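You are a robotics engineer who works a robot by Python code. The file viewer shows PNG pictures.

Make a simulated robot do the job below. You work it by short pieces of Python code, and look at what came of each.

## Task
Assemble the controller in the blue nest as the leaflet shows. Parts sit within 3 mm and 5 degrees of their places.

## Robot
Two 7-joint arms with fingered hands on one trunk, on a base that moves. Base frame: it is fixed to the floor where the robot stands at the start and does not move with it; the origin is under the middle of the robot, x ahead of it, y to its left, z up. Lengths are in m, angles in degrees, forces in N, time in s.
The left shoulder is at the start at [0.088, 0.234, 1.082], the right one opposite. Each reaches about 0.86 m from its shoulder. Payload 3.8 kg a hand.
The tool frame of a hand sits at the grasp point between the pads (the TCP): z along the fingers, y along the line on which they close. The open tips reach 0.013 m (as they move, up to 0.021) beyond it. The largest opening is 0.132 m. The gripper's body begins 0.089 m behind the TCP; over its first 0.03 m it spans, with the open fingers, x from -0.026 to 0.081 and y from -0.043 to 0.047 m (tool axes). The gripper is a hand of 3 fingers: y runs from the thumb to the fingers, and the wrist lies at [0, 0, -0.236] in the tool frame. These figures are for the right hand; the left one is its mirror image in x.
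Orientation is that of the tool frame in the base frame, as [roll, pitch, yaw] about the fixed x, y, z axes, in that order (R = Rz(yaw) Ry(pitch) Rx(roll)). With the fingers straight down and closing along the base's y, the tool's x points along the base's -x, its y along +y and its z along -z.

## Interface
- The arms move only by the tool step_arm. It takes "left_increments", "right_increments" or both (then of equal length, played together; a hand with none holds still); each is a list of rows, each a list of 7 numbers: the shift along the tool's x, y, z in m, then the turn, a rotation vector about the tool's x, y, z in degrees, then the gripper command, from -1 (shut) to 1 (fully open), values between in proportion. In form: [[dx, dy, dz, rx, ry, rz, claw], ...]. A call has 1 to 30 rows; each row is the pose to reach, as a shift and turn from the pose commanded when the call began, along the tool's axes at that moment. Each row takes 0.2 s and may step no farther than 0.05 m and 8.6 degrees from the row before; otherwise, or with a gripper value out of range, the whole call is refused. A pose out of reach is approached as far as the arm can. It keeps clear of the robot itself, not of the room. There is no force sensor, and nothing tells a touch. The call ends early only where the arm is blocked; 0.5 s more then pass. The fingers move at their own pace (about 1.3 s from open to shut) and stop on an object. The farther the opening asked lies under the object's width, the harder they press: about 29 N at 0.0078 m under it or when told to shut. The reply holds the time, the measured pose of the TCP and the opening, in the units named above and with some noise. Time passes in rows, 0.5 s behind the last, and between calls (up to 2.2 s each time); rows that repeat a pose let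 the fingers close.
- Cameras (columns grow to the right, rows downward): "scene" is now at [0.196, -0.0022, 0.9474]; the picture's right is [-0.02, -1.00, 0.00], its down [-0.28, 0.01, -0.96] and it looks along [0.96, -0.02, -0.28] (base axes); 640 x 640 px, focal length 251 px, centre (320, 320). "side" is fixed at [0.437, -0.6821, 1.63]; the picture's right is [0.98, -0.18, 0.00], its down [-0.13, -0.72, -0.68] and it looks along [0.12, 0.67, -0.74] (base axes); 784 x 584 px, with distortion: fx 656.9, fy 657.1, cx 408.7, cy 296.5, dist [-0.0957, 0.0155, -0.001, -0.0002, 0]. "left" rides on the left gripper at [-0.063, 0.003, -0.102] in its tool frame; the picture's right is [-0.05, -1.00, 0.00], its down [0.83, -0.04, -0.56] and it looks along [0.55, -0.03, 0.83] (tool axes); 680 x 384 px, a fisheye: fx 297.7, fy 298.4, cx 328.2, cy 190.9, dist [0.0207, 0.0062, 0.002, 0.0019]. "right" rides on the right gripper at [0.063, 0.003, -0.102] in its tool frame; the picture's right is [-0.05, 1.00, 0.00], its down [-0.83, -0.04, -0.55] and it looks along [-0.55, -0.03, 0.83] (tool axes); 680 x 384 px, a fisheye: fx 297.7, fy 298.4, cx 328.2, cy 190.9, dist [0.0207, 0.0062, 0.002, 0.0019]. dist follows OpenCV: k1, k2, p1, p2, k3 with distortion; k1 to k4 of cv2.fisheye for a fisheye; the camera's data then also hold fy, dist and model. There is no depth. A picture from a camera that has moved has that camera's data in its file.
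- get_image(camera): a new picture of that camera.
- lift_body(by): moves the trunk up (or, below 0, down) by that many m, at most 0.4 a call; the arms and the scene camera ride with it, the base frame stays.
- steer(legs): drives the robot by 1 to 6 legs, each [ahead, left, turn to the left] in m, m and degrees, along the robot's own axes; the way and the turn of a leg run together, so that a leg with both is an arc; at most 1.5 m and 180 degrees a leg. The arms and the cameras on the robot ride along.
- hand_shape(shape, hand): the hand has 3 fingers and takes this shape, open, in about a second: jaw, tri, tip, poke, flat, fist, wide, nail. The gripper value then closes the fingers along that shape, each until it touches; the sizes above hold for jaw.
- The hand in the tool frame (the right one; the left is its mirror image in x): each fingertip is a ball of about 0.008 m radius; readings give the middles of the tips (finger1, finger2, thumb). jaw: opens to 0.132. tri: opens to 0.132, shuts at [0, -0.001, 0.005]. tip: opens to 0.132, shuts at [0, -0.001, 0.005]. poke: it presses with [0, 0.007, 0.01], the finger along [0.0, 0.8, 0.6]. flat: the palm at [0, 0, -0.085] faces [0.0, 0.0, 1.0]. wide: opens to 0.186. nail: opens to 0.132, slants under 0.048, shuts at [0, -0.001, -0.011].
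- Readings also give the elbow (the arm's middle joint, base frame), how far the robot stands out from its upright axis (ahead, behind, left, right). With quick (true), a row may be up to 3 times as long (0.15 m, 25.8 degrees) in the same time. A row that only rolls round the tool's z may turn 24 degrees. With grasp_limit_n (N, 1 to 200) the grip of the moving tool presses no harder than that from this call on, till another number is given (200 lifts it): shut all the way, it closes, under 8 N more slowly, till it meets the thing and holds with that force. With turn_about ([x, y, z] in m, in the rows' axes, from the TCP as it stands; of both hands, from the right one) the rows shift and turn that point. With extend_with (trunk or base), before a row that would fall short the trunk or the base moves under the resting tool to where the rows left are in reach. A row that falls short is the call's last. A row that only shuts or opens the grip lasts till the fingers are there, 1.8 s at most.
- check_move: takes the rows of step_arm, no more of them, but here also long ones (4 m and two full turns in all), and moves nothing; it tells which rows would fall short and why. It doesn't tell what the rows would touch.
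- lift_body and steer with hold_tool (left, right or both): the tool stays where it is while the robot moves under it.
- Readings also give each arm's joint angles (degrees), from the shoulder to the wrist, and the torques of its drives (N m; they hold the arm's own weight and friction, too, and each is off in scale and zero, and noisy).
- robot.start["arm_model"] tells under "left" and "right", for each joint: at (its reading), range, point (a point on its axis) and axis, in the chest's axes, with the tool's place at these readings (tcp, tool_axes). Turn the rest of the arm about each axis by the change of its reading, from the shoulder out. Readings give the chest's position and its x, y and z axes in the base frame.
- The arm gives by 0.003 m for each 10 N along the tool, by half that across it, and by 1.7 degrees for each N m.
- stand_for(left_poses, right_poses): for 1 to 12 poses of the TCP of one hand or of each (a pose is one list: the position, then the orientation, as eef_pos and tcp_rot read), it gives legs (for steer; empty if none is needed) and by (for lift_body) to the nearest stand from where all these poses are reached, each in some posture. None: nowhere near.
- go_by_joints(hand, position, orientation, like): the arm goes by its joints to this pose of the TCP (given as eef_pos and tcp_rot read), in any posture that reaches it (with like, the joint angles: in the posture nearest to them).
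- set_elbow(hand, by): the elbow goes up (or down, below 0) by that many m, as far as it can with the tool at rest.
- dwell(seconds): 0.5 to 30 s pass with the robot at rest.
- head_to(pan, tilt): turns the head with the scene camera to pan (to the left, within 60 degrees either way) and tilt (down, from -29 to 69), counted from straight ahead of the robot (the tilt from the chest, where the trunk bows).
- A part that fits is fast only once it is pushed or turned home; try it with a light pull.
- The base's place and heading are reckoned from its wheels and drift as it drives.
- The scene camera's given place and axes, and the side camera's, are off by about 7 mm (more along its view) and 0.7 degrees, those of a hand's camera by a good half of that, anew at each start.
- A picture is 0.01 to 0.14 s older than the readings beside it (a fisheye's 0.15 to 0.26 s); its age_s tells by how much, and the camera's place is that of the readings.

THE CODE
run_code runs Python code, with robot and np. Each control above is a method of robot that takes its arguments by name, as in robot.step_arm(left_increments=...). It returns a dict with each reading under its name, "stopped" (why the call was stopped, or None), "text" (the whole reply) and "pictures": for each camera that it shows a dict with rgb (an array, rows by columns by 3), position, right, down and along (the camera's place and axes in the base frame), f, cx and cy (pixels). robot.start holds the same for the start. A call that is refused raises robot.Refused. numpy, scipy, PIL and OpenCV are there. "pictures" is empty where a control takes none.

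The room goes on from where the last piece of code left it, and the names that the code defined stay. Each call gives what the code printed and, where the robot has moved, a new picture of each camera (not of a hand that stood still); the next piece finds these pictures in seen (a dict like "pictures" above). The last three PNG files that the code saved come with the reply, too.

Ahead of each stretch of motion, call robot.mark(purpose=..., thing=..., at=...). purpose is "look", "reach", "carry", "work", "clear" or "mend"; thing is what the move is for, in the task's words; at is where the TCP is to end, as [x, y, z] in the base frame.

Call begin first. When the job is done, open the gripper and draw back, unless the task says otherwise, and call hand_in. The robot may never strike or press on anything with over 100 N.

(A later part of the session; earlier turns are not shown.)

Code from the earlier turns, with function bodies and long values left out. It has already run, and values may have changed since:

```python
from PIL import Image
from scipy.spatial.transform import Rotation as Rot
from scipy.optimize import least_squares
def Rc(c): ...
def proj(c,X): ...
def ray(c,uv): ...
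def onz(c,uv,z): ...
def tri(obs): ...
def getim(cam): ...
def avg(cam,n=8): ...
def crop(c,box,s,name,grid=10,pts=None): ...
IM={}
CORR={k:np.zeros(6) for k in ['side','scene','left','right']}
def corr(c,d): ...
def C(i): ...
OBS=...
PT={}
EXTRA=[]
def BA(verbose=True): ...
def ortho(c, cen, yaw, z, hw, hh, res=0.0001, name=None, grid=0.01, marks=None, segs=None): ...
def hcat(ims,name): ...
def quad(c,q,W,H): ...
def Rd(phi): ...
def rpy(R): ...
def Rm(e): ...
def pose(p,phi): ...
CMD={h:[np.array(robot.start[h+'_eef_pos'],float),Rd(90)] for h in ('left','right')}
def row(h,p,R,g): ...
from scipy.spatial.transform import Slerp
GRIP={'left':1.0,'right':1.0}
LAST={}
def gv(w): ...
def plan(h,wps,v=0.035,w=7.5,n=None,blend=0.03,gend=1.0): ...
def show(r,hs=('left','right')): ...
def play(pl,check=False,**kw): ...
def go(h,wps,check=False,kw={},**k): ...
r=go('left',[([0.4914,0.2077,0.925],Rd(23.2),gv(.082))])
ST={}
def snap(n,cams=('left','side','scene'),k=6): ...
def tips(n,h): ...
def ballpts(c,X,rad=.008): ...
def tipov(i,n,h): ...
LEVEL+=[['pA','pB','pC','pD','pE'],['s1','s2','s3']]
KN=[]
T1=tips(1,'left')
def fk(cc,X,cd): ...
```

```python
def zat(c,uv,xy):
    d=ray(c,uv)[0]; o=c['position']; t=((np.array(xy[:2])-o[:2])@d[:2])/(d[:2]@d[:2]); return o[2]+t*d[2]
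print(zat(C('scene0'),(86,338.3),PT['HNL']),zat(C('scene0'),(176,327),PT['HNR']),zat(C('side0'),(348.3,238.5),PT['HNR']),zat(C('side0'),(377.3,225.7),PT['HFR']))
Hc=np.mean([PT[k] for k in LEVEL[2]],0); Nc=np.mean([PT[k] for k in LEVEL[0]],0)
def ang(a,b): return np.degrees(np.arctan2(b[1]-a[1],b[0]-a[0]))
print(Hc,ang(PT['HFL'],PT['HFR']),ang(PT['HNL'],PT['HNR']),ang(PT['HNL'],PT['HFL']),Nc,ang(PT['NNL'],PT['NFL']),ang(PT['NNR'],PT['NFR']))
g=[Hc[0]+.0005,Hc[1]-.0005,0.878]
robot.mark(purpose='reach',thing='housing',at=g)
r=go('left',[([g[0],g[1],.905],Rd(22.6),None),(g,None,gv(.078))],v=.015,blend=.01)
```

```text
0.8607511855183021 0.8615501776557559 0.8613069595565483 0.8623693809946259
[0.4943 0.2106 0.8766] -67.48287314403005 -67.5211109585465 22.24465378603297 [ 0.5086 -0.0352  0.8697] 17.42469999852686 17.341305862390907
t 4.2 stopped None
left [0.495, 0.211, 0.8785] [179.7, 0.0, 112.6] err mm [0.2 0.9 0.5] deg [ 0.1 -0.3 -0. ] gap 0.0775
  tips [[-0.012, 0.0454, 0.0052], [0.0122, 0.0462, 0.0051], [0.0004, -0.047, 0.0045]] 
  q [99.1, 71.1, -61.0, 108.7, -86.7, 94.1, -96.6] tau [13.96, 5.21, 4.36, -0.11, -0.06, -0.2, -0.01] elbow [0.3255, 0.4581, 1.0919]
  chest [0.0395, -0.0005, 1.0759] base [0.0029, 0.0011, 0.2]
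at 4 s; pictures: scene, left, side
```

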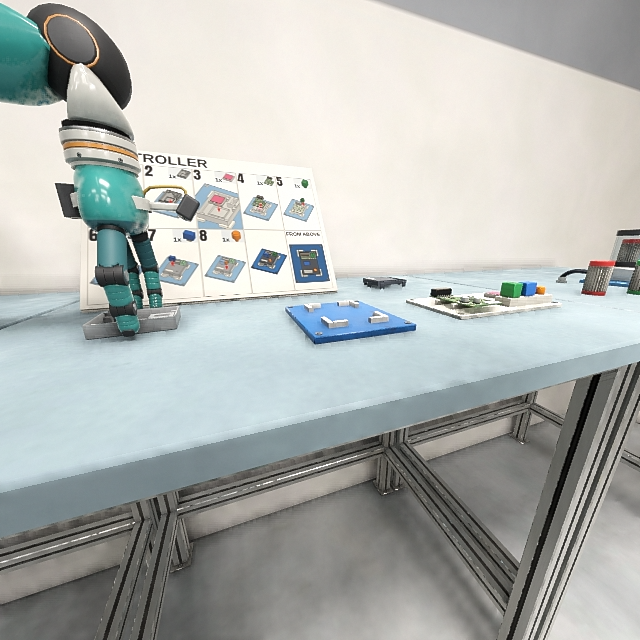

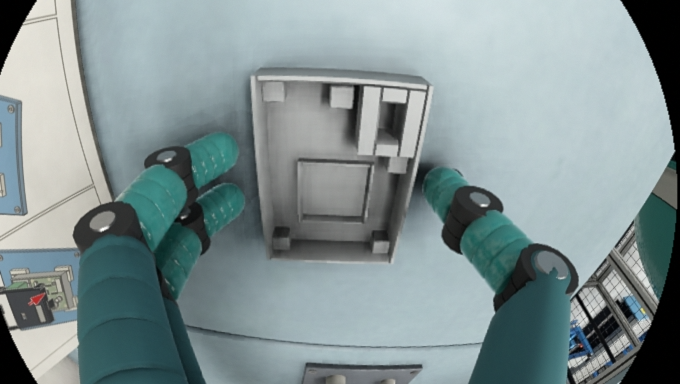

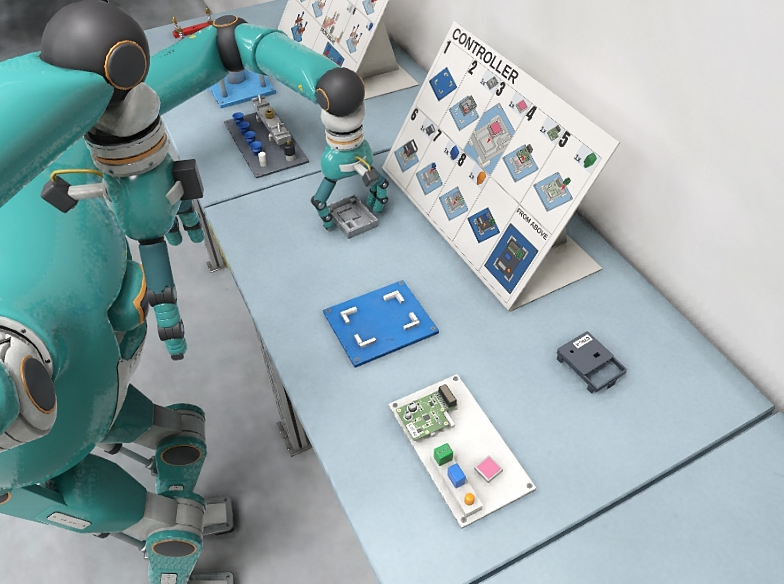

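```python
snap(2)
p=CMD['left'][0]+[0,0,-.0015]; R=CMD['left'][1]
r=play({'left':[(p,R,GRIP['left']),(p,R,-1.)]},grasp_limit_n=14)
snap(3)
crop(C('left2'),(240,55,450,275),5.5,'a.png',pts=proj(C('left2'),[PT[k] for k in LEVEL[2]+LEVEL[4]+LEVEL[5]]))
crop(C('left3'),(200,55,460,275),5,'b.png',pts=proj(C('left3'),[PT[k] for k in LEVEL[2]+LEVEL[4]+LEVEL[5]]))
```

```text
t 6.1 stopped None
left [0.4958, 0.2118, 0.8765] [179.7, 0.0, 112.6] err mm [ 1.   1.7 -0. ] deg [ 0.1 -0.3 -0. ] gap 0.0549
  tips [[-0.0118, 0.0346, 0.0053], [0.0117, 0.0353, 0.005], [-0.0004, -0.0372, 0.0042]] 
  q [98.9, 71.0, -61.1, 108.8, -86.9, 93.9, -96.6] tau [14.31, 5.37, 4.44, -0.43, -0.06, -0.21, -0.04] elbow [0.3257, 0.4562, 1.0889]
  chest [0.0395, -0.0005, 1.0759] base [0.0029, 0.0011, 0.2]
at 6 s; pictures: scene, left, side, a.png, b.png
```

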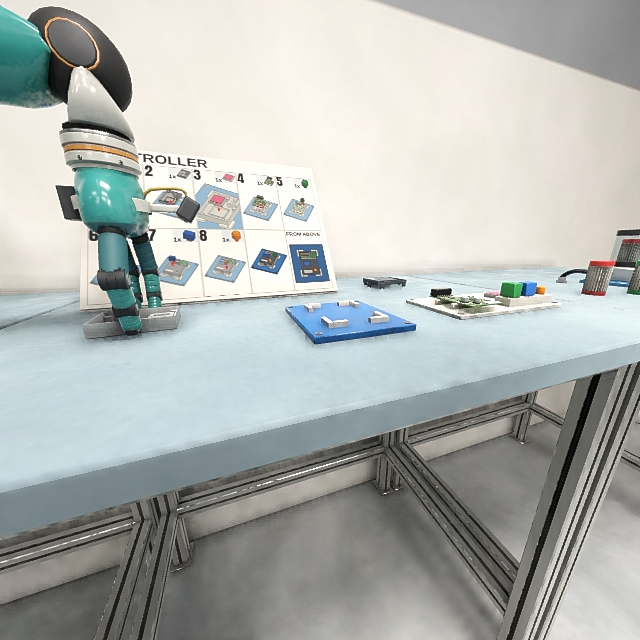

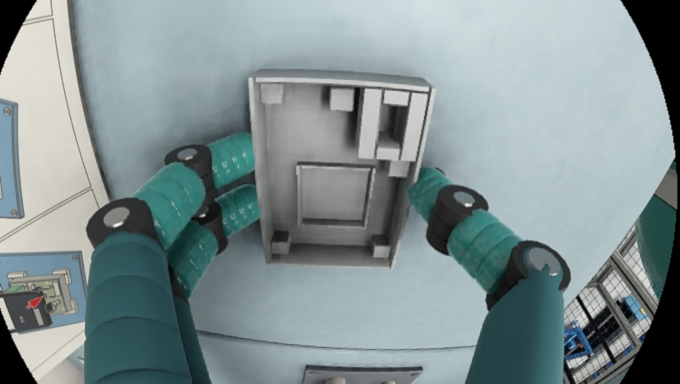

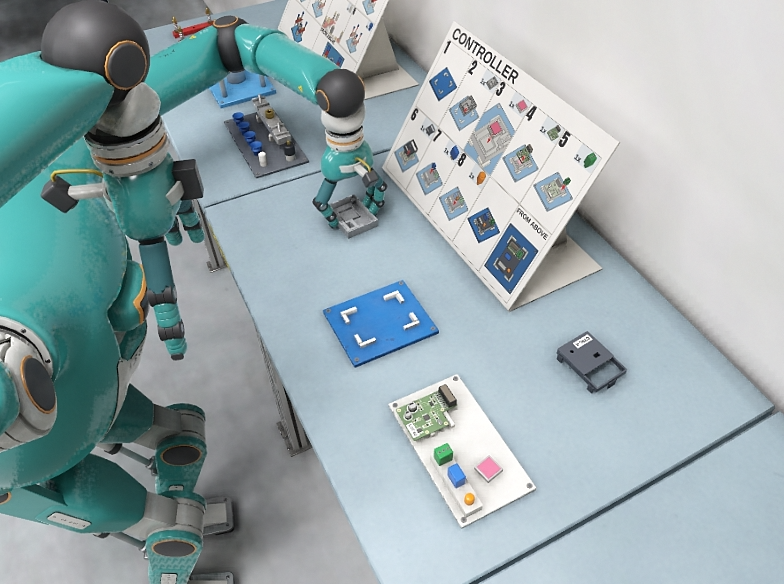

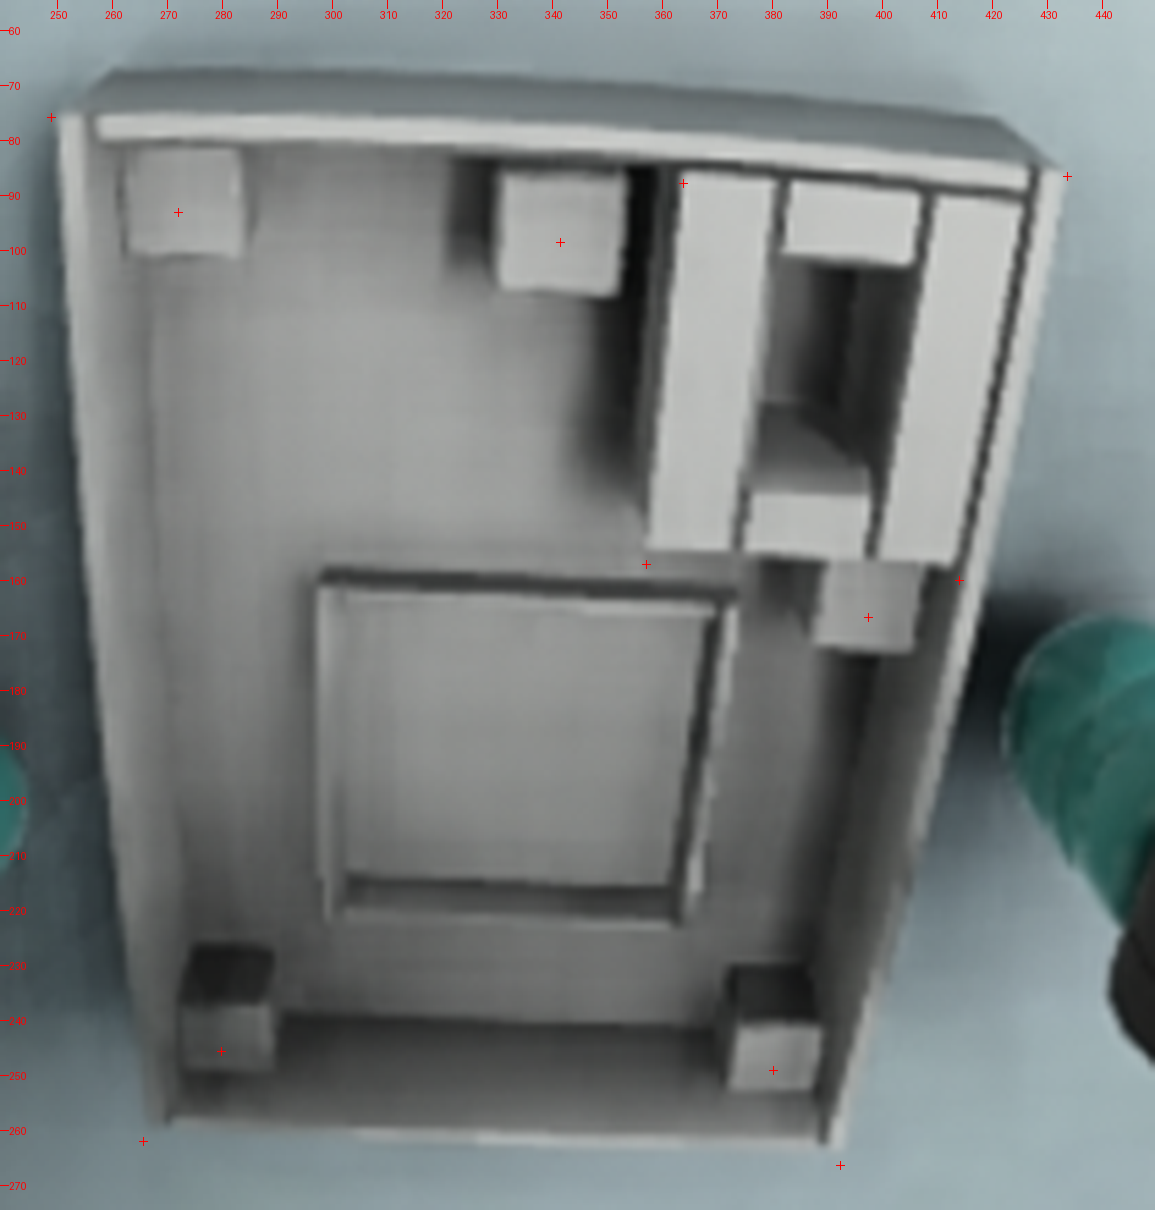

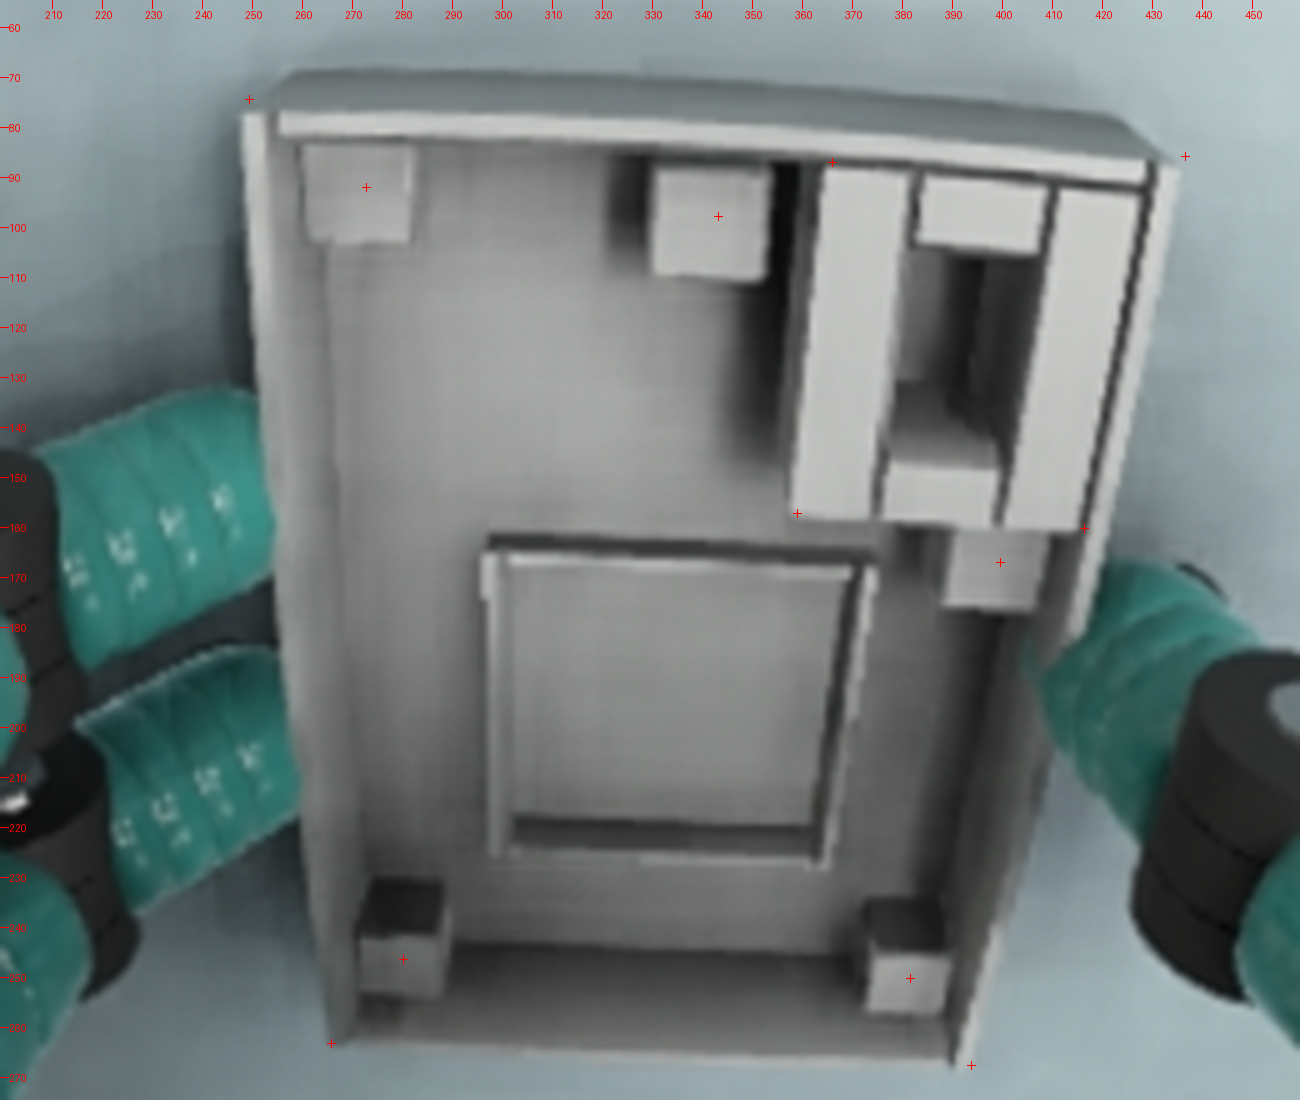

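```python
for n,uv in {'HFR':(250.4,75),'HNR':(433,85),'HNL':(392.2,263.6),'HFL':(266.8,259),'pA':(273,91.2),'pB':(341.5,96.9),'pD':(380.2,246.3),'pE':(281,242.9),'s1':(357.1,154.3),'s2':(363.3,85.6),'s3':(412.6,157.6)}.items(): OBS[n]['left2']=uv
DI={}   # per picture pose noise
EPOCH={}  # picture -> base epoch
DB={}     # epoch -> (dx,dy,dyaw)
def basefix(c,d):
    Rz=Rot.from_rotvec([0,0,d[2]]).as_matrix(); o=np.array([.5,-.1,0]); c2=dict(c)
    c2['position']=Rz@(c['position']-o)+o+[d[0],d[1],0]
    for k in ('right','down','along'): c2[k]=Rz@c[k]
    return c2
def mk(i,cd,di,db):
    c=corr(IM[i][1],cd[IM[i][0]]+di.get(i,0))
    if i in EPOCH: c=basefix(c,db[EPOCH[i]])
    return c
def C(i): return mk(i,CORR,DI,DB)
def BA(verbose=True):
    names=list(OBS); cams=list(CORR)
    used=sorted({i for n in names for i in OBS[n]}|{k[0] for k in KN})
    mov=[i for i in used if IM[i][0]!='side']; eps=list(DB)
    x0=np.r_[np.concatenate([CORR[k] for k in cams]),np.concatenate([DI.get(i,np.zeros(6)) for i in mov]),np.concatenate([DB[e] for e in eps]+[[]]),np.concatenate([tri([(C(i),uv) for i,uv in OBS[n].items()])[0] for n in names])]
    sig={'side':(.005,.009),'scene':(.005,.009),'left':(.003,.006),'right':(.003,.006)}
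    def un(x):
        a=6*len(cams); b=a+6*len(mov); c=b+3*len(eps)
        return dict(zip(cams,x[:a].reshape(-1,6))),dict(zip(mov,x[a:b].reshape(-1,6))),dict(zip(eps,x[b:c].reshape(-1,3))),dict(zip(names,x[c:].reshape(-1,3)))
    byim={i:[n for n in names if i in OBS[n]] for i in used}
    def res(x,show=False):
        cd,di,db,X=un(x); cc={i:mk(i,cd,di,db) for i in used}; r=[]
        for k in cams: r+=[cd[k][:3]/np.array([1,1,2])/sig[k][0],cd[k][3:]/sig[k][1]]
        for i in mov: r+=[di[i][:3]/.0004,di[i][3:]/.0018]
        for e in eps: r+=[db[e]/[.01,.01,.02]]
        for i in used:
            if byim[i]:
                e=proj(cc[i],[X[n] for n in byim[i]])-np.array([OBS[n][i] for n in byim[i]]); r.append(e.ravel()/.5)
                if show: print(i,'rms %.2f'%np.sqrt((e**2).mean()),{n:list(np.round(v,1)) for n,v in zip(byim[i],e) if np.abs(v).max()>1})
        for g in LEVEL:
            z=np.array([X[n][2] for n in g]); r.append((z-z.mean())/.0002)
        for i,P,uv,s in KN:
            if i in EPOCH: P=basefix({'position':P,'right':P,'down':P,'along':P},db[EPOCH[i]])['position']
            e=proj(cc[i],P)[0]-uv; r.append(e/s)
            if show and np.abs(e).max()>1.5*s: print('KN',i,np.round(e,1))
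        return np.concatenate(r)
    s=least_squares(res,x0,loss='soft_l1',f_scale=2,x_scale=.001,max_nfev=25)
    cd,di,db,X=un(s.x); CORR.update(cd); DI.update(di); DB.update(db); PT.update(X)
    for k in cams: print(k,np.round(CORR[k][:3]*1000,1),np.round(np.degrees(CORR[k][3:]),2))
    print(DB); res(s.x,verbose); print('cost',s.cost)
BA()
Hc=np.mean([PT[k] for k in LEVEL[2]],0); Nc=np.mean([PT[k] for k in LEVEL[0]],0)
print(Hc,ang(PT['HFL'],PT['HFR']),ang(PT['HNL'],PT['HNR']),Nc,ang(PT['NNL'],PT['NFL']),ang(PT['NNR'],PT['NFR']))
print(np.linalg.norm(PT['HFL']-PT['HFR']),np.linalg.norm(PT['HNL']-PT['HFL']),PT['pA'],PT['s1'])
p=CMD['left'][0]
tgt=np.array([Nc[0],Nc[1],0.8765+.008+.006+.008])
robot.mark(purpose='carry',thing='housing',at=[Nc[0],Nc[1],.8845])
r=go('left',[(p+[0,0,.045],Rd(24),None),([Nc[0],Nc[1]+.01,.925],Rd(106),None),(tgt,Rd(107.4),None)],v=.03,blend=.02)
```

```text
side [ 1.3 -1.8  1.2] [-0.3  -0.03  0.03]
scene [-2.3 -2.9 -0.5] [0.16 0.39 0.54]
left [-2.3 -4.1  9.8] [-0.13 -0.07  0.33]
right [-2.3  0.6 -4. ] [-0.12 -0.09 -0.13]
{}
left0 rms 0.40 {'HFR': [-1.0, 0.5], 'pA': [1.1, 0.1]}
left1 rms 0.27 {}
left2 rms 0.14 {}
right0 rms 0.38 {'LNR': [-0.0, 1.6]}
scene0 rms 0.28 {}
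side0 rms 0.26 {}
cost 38.74754198239113
[0.4937 0.2109 0.8758] -67.44733837169326 -67.61698714598874 [ 0.5079 -0.0362  0.8695] 17.395711386783002 17.274043260843737
0.08332281652477594 0.059429719201098574 [0.5286 0.1878 0.8701] [0.4929 0.195  0.876 ]
t 9.6 stopped None
left [0.5072, -0.0361, 0.8992] [-179.8, 0.1, -162.7] err mm [-0.7  0.1  0.7] deg [-0.2 -0.2 -0.1] gap 0.0001
  tips [[-0.0125, 0.0036, 0.0054], [0.0123, 0.0041, 0.0057], [-0.0005, -0.0055, 0.0038]] 
  q [117.4, 32.9, -70.2, 83.8, -86.9, 95.2, 4.1] tau [17.56, 3.9, 3.92, 0.1, 0.01, -0.02, -0.01] elbow [0.4111, 0.2464, 1.1064]
  chest [0.0412, 0.001, 1.0744] base [0.0029, 0.0011, 0.2]
at 10 s; pictures: scene, left, side
```

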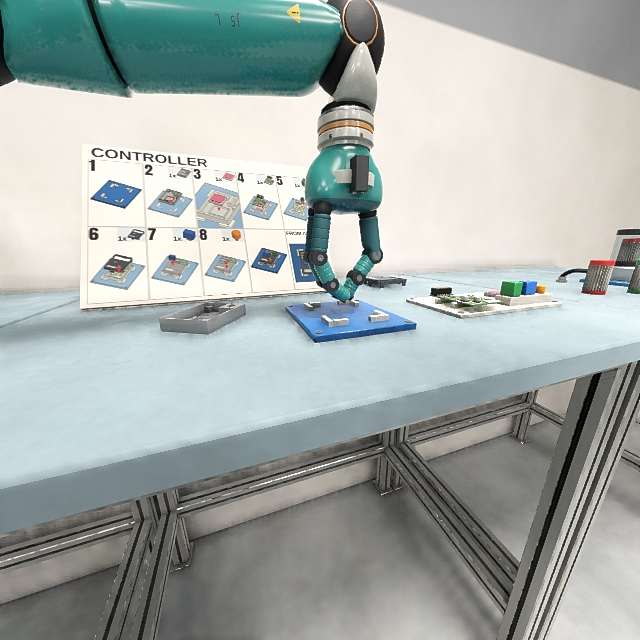

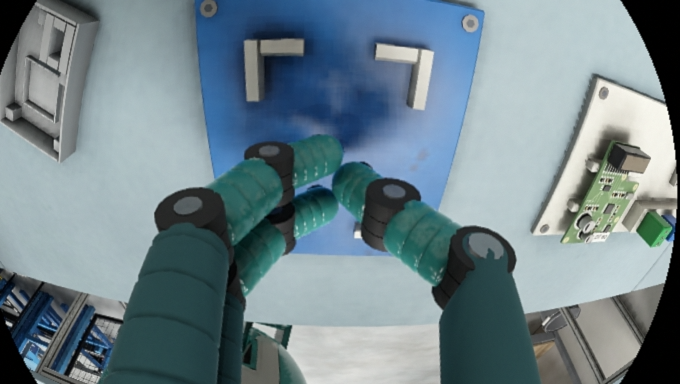

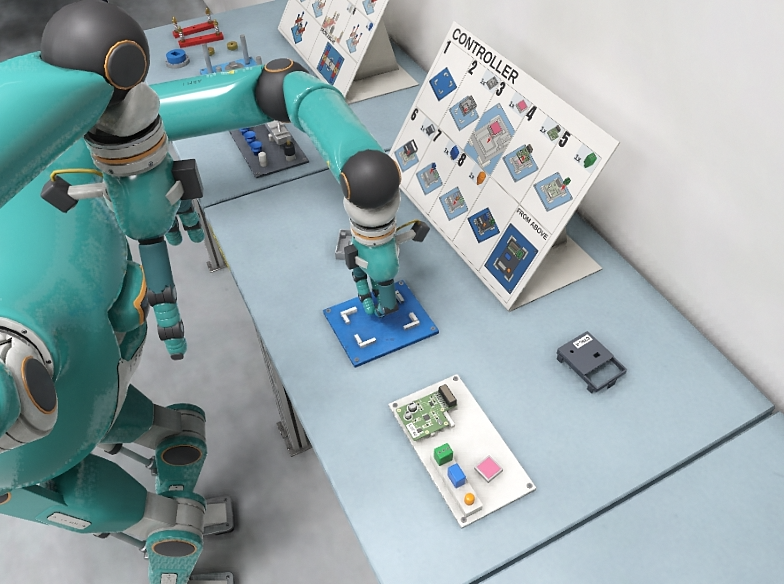

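```python
snap(4)
crop(C('scene3'),(75,280,190,350),11,'a.png',pts=tipov('scene3',3,'left'))
crop(C('side3'),(305,180,400,245),13,'b.png',pts=tipov('side3',3,'left'))
crop(C('scene4'),(145,230,430,350),5,'c.png',pts=tipov('scene4',4,'left'))
```

```text
at 10 s; pictures: a.png, b.png, c.png
```

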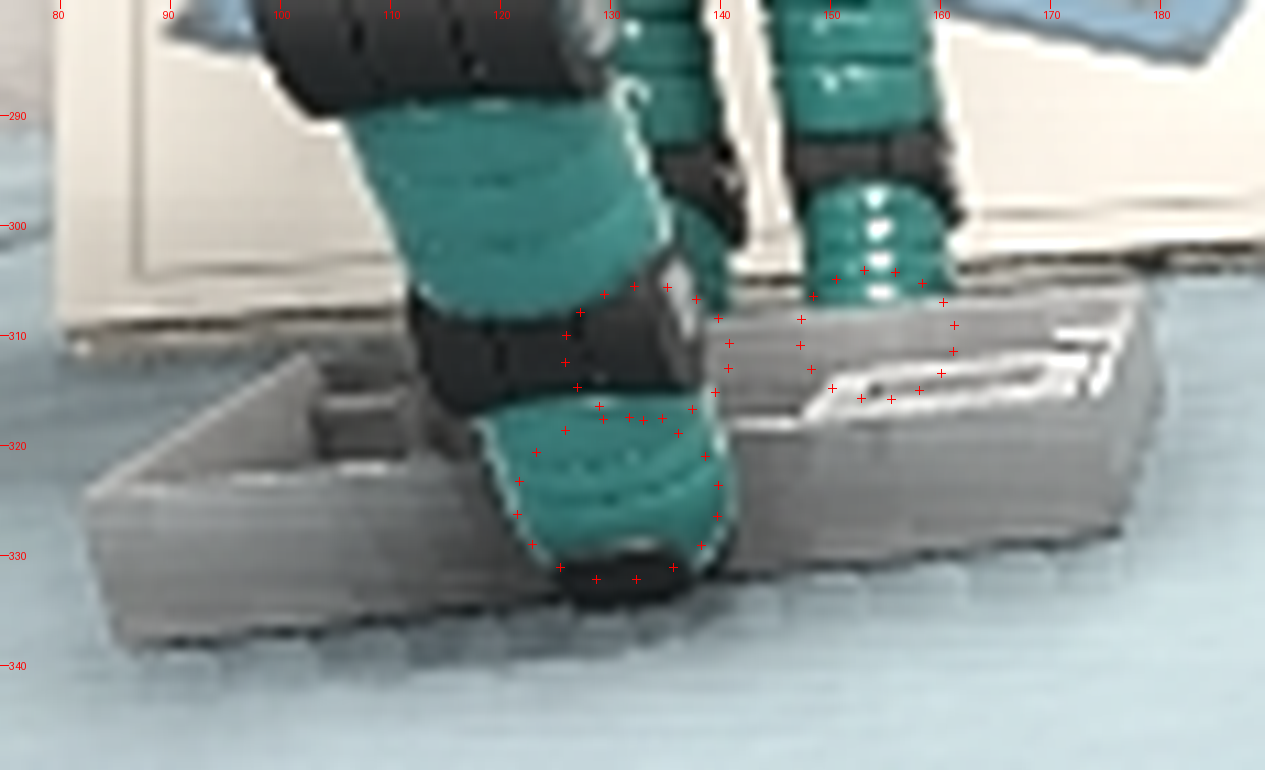

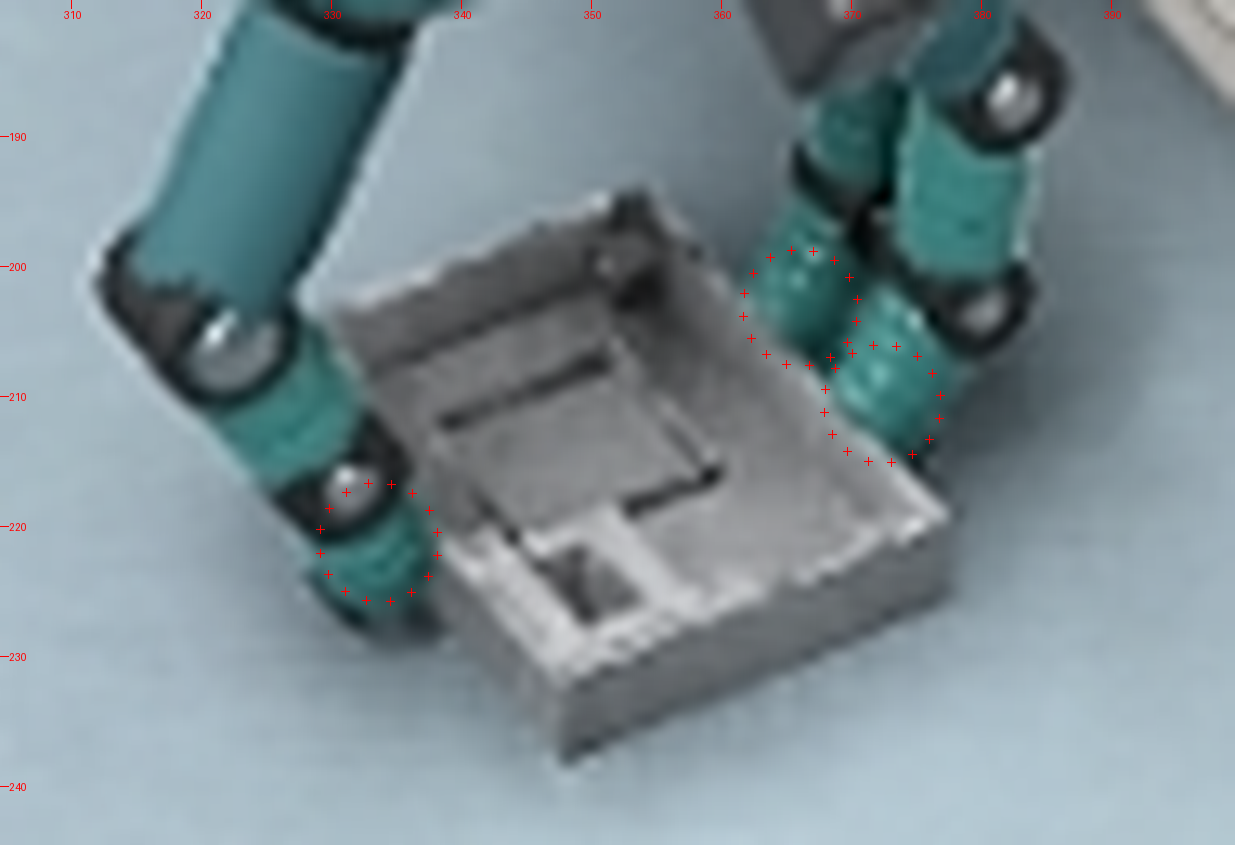

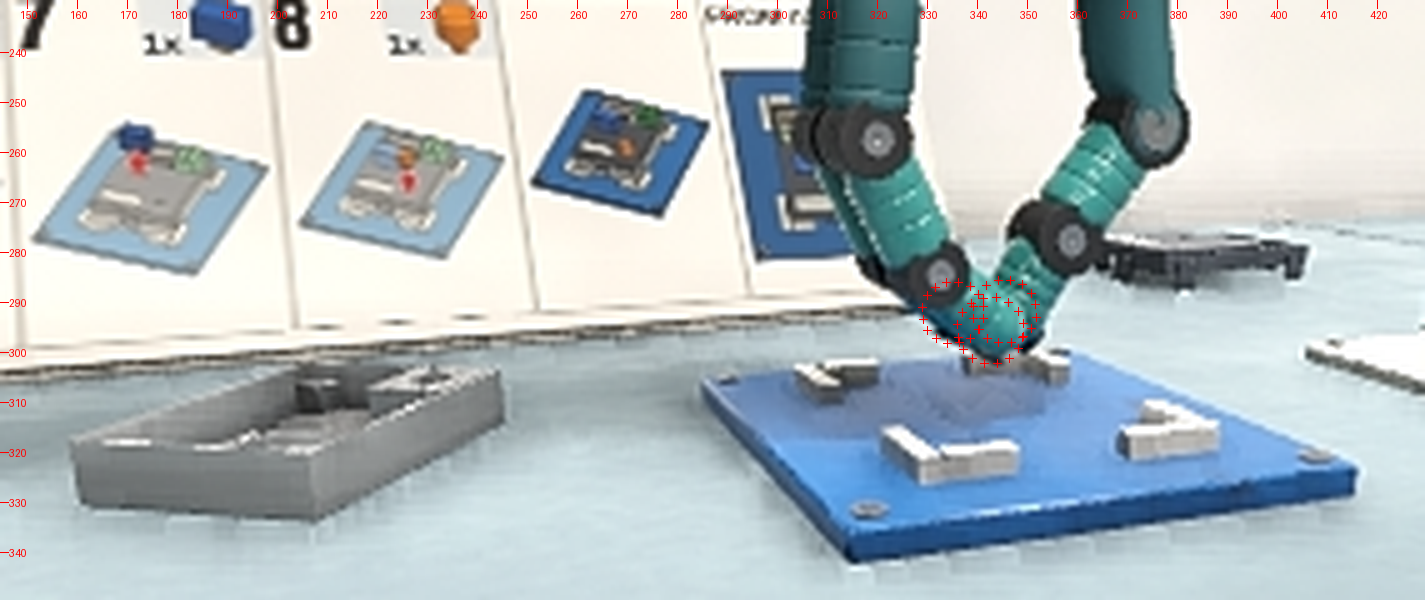

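```python
c=C('left4')
crop(c,(0,0,120,175),7,'a.png')
crop(c,(190,0,490,130),5,'b.png',pts=proj(c,[PT[k] for k in LEVEL[0]]))
crop(c,(520,65,680,260),6,'c.png',pts=proj(c,[PT[k] for k in LEVEL[1]]))
```

```text
at 10 s; pictures: a.png, b.png, c.png
```

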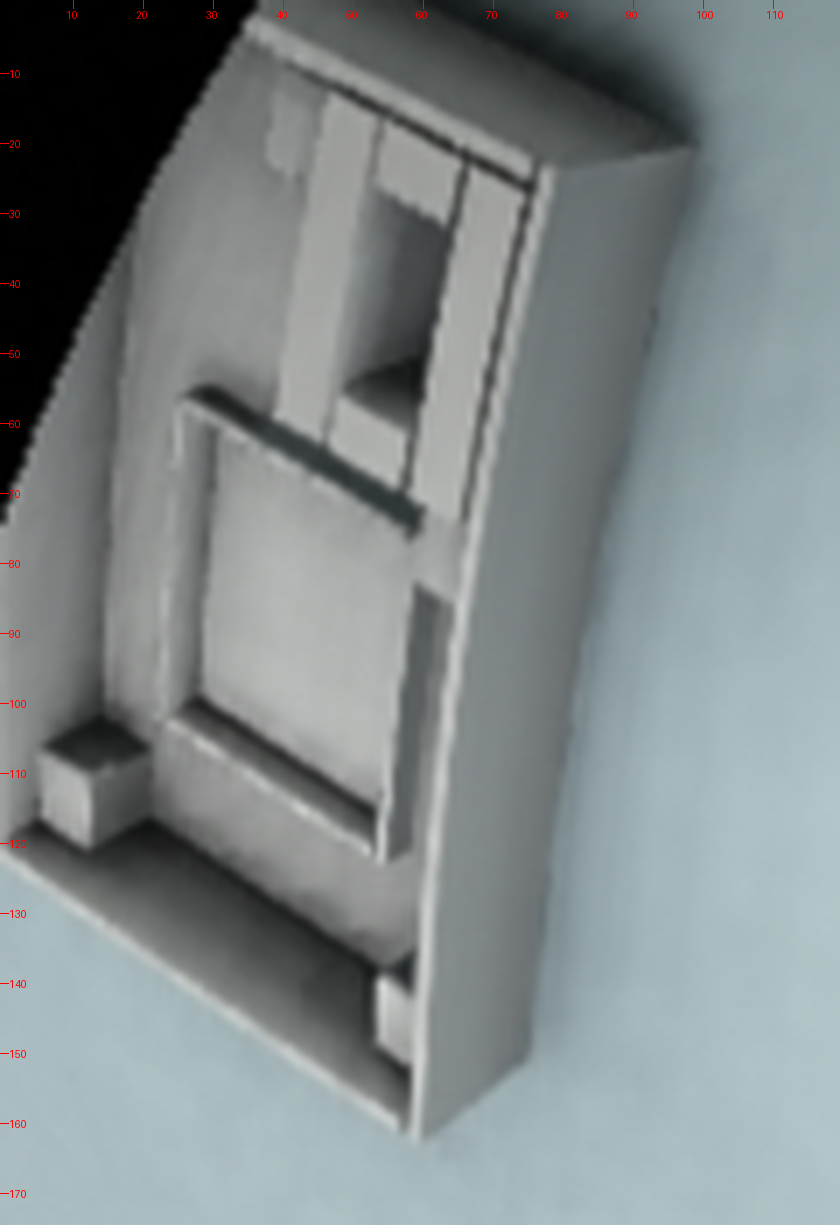

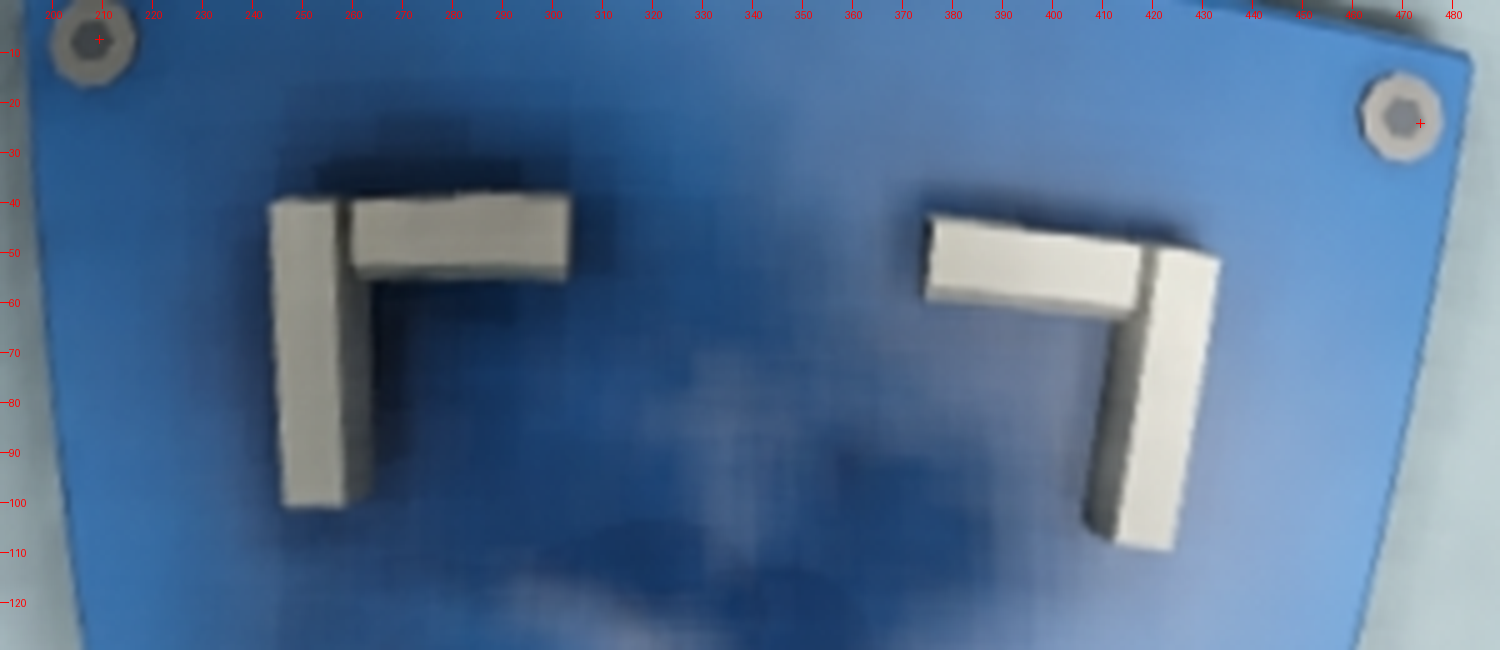

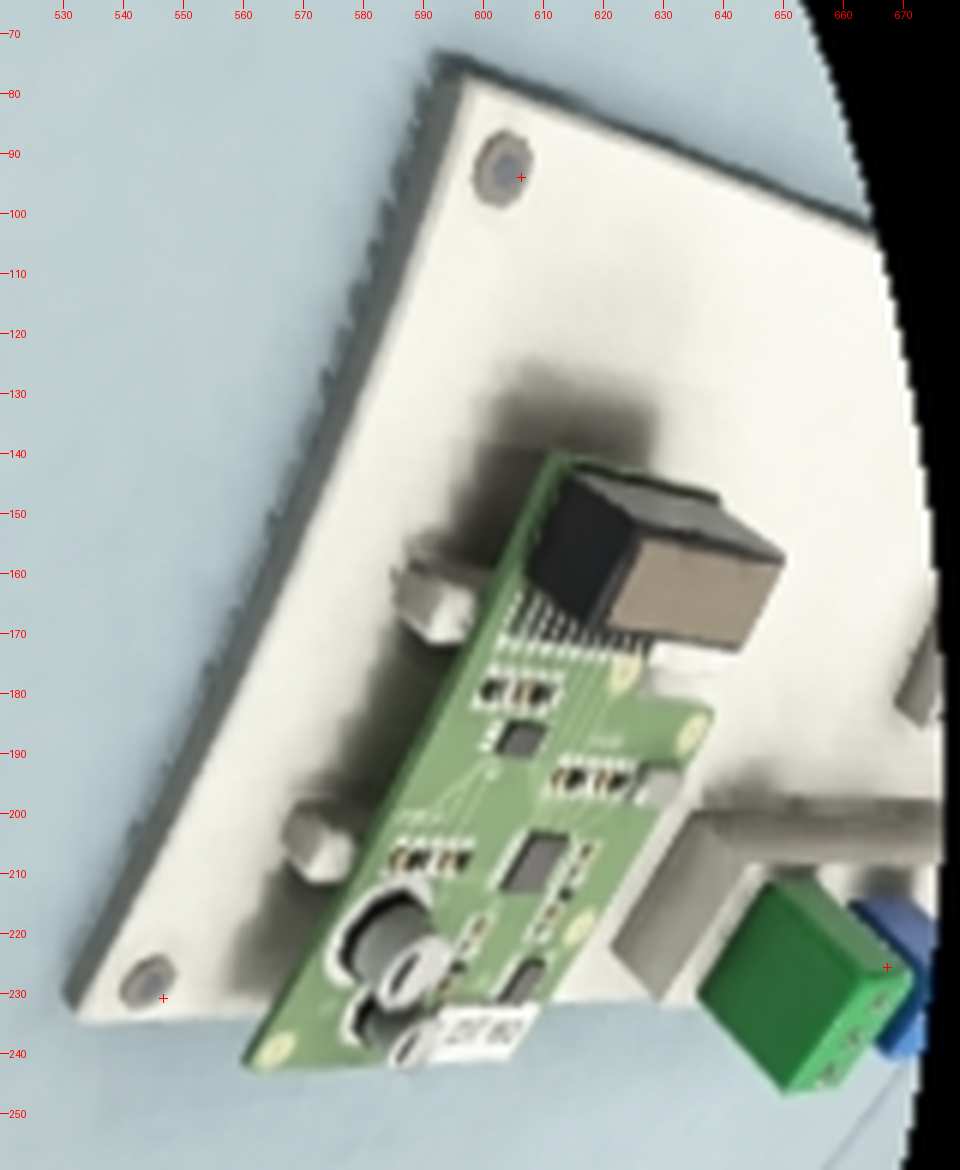

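```python
def add(i,d):
    for n,uv in d.items(): OBS.setdefault(n,{})[i]=uv
add('left4',{'NFL':(207.7,7.8),'NFR':(469.9,23),'TFL':(603.7,92.4),'TNL':(544.5,228),'bFL':(243.3,39.7),'bFR':(433.7,51.5),'bFLe':(246,101),'bFRe':(424,109.7),
 'gNL':(565.5,239.7),'gM':(623.3,176.5),'gR1':(634.3,186.5),'gR2':(616,219.2),'chip':(608.5,208),'gs1':(657.5,243.5),'gs2':(661.7,237.7),'gs3':(666.3,231.5),
 'HNR2':(78.7,23.3),'HNL2':(59.8,162.8),'HNR2b':(99,20.3),'HNL2b':(75.7,150.7)})
add('left0',{'bFL':(510.2,79.7),'bFR':(579.8,71.7),'bFLe':(510.2,110.3),'bFRe':(577.7,100),'gNL':(644.5,151)})
add('side0',{'gNL':(398.4,409.9),'gM':(441.8,409),'gR1':(445.4,422.9),'gR2':(426.3,431.6),'chip':(425.7,416.7),'gs1':(439,451.7),'gs2':(442.8,449.8),'gs3':(447,448)})
add('right0',{'gNL':(346,190.3),'gR1':(328.6,218),'gR2':(323.3,206),'chip':(335.7,207)})
add('scene4',{'HNL2':(207.1,319.9),'HNR2':(244.9,303.1),'HNL2b':(207.7,333.5),'HNR2b':(245.3,314),'NNL':(317.8,330.8),'NNR':(407.8,320.3),'NFL':(290,305)})
LEVEL[2]+=['HNR2','HNL2']; LEVEL+=[['bFL','bFR','bFLe','bFRe'],['gNL','gM','gR1','gR2'],['gs1','gs2','gs3']]
BA()
for k in ['NFL','NFR','NNL','NNR','bFL','bFR','bFLe','bFRe','HNR2','HNL2','HNR2b','HNL2b','gNL','gM','gR1','gR2','chip','gs1','gs2','gs3','TFL']: print(k,PT[k])
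print(ang(PT['HNL2'],PT['HNR2']),np.linalg.norm(PT['HNL2']-PT['HNR2']),ang(PT['bFR'],PT['bFL']),np.linalg.norm(PT['bFL']-PT['bFR']))
print(onz(C('scene4'),[(158.5,317.1)],PT['HNL2'][2]))
def ex(a): return np.array([np.cos(np.radians(a)),np.sin(np.radians(a)),0])
Nc=np.mean([PT[k] for k in LEVEL[0]],0)
ortho(C('left4'),Nc,17.4,PT['bFL'][2],.05,.06,name='a.png',grid=.005)
```

```text
side [ 1.2 -0.8  3. ] [-0.24 -0.05  0.1 ]
scene [-2.7 -2.1 -0. ] [0.18 0.36 0.69]
left [-1.6 -4.3  9.5] [-0.3  -0.26  0.33]
right [-2.1 -0.2 -2.9] [-0.11 -0.03 -0.04]
{}
left0 rms 0.39 {'pA': [1.2, 0.1]}
left1 rms 0.27 {}
left2 rms 0.12 {}
left4 rms 0.13 {}
right0 rms 0.35 {'LNR': [-0.0, 1.6]}
scene0 rms 0.30 {}
scene4 rms 0.23 {}
side0 rms 0.23 {}
KN left1 [-2.4  1.7]
cost 48.81845366150102
NFL [0.552  0.0337 0.869 ]
NFR [ 0.5832 -0.0674  0.869 ]
NNL [ 0.4318 -0.0038  0.8691]
NNR [ 0.4631 -0.1049  0.869 ]
bFL [0.5438 0.0144 0.8741]
bFR [ 0.5651 -0.0564  0.8741]
bFLe [0.5196 0.007  0.8741]
bFRe [ 0.5413 -0.0637  0.8742]
HNR2 [0.5367 0.0942 0.876 ]
HNL2 [0.4561 0.1135 0.8759]
HNR2b [0.5362 0.0948 0.8605]
HNL2b [0.4554 0.1142 0.8602]
gNL [ 0.5081 -0.2048  0.8768]
gM [ 0.5658 -0.214   0.8767]
gR1 [ 0.5657 -0.236   0.8767]
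gR2 [ 0.5387 -0.2444  0.8768]
chip [ 0.5425 -0.2226  0.8773]
gs1 [ 0.5454 -0.2886  0.8994]
gs2 [ 0.5509 -0.2869  0.8994]
gs3 [ 0.5568 -0.2854  0.8994]
TFL [ 0.5969 -0.1612  0.867 ]
-13.484467650409762 0.08292736641956124 106.79114622230531 0.0739235395757743
[[0.47   0.1722 0.8759]]
at 10 s; pictures: a.png
```

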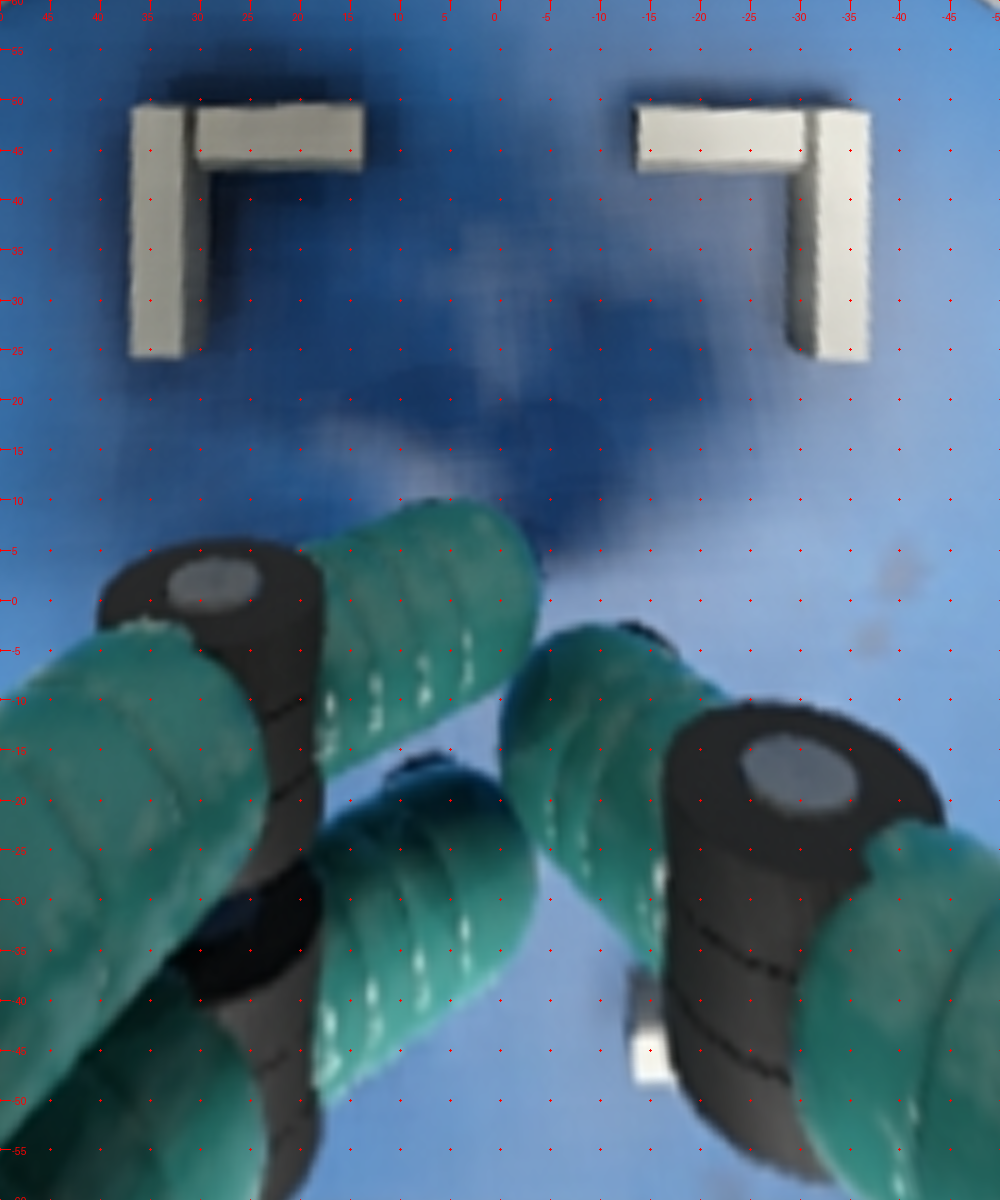

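```python
hy=-13.4
H2=(PT['HNL2']+PT['HNR2'])/2+0.0297*ex(hy+90); print(H2)
g=H2+.001*ex(hy)+0.0008*ex(hy+90); g[2]=0.8745
p=CMD['left'][0]
robot.mark(purpose='mend',thing='housing',at=list(g))
r=go('left',[(p+[0,.03,.016],Rd(101),gv(.04)),([g[0],g[1]-.005,.917],Rd(hy+90),gv(.08)),([g[0],g[1],.900],None,None)],v=.025,blend=.015)
snap(5,('left',))
c=C('left5'); ortho(c,H2,hy,.876,.055,.05,name='a.png',grid=.005,segs=[[(.0416,.0297),(.0416,-.0297),(-.0416,-.0297),(-.0416,.0297),(.0416,.0297)]])
```

```text
[0.5033 0.1327 0.876 ]
t 11.8 stopped None
left [0.5057, 0.1344, 0.9003] [-179.9, -0.1, 166.7] err mm [1.3 1.1 0.3] deg [-0.1  0.1  0.1] gap 0.0788
  tips [[-0.0124, 0.0485, 0.0059], [0.0118, 0.0472, 0.0069], [0.0003, -0.0489, 0.0041]] 
  q [107.9, 59.7, -64.9, 102.7, -85.0, 96.3, -35.5] tau [16.03, 4.02, 4.84, -0.08, -0.18, -0.22, 0.05] elbow [0.3655, 0.3959, 1.1025]
  chest [0.0414, 0.0008, 1.0744] base [0.0029, 0.0011, 0.2]
at 12 s; pictures: scene, left, side, a.png
```

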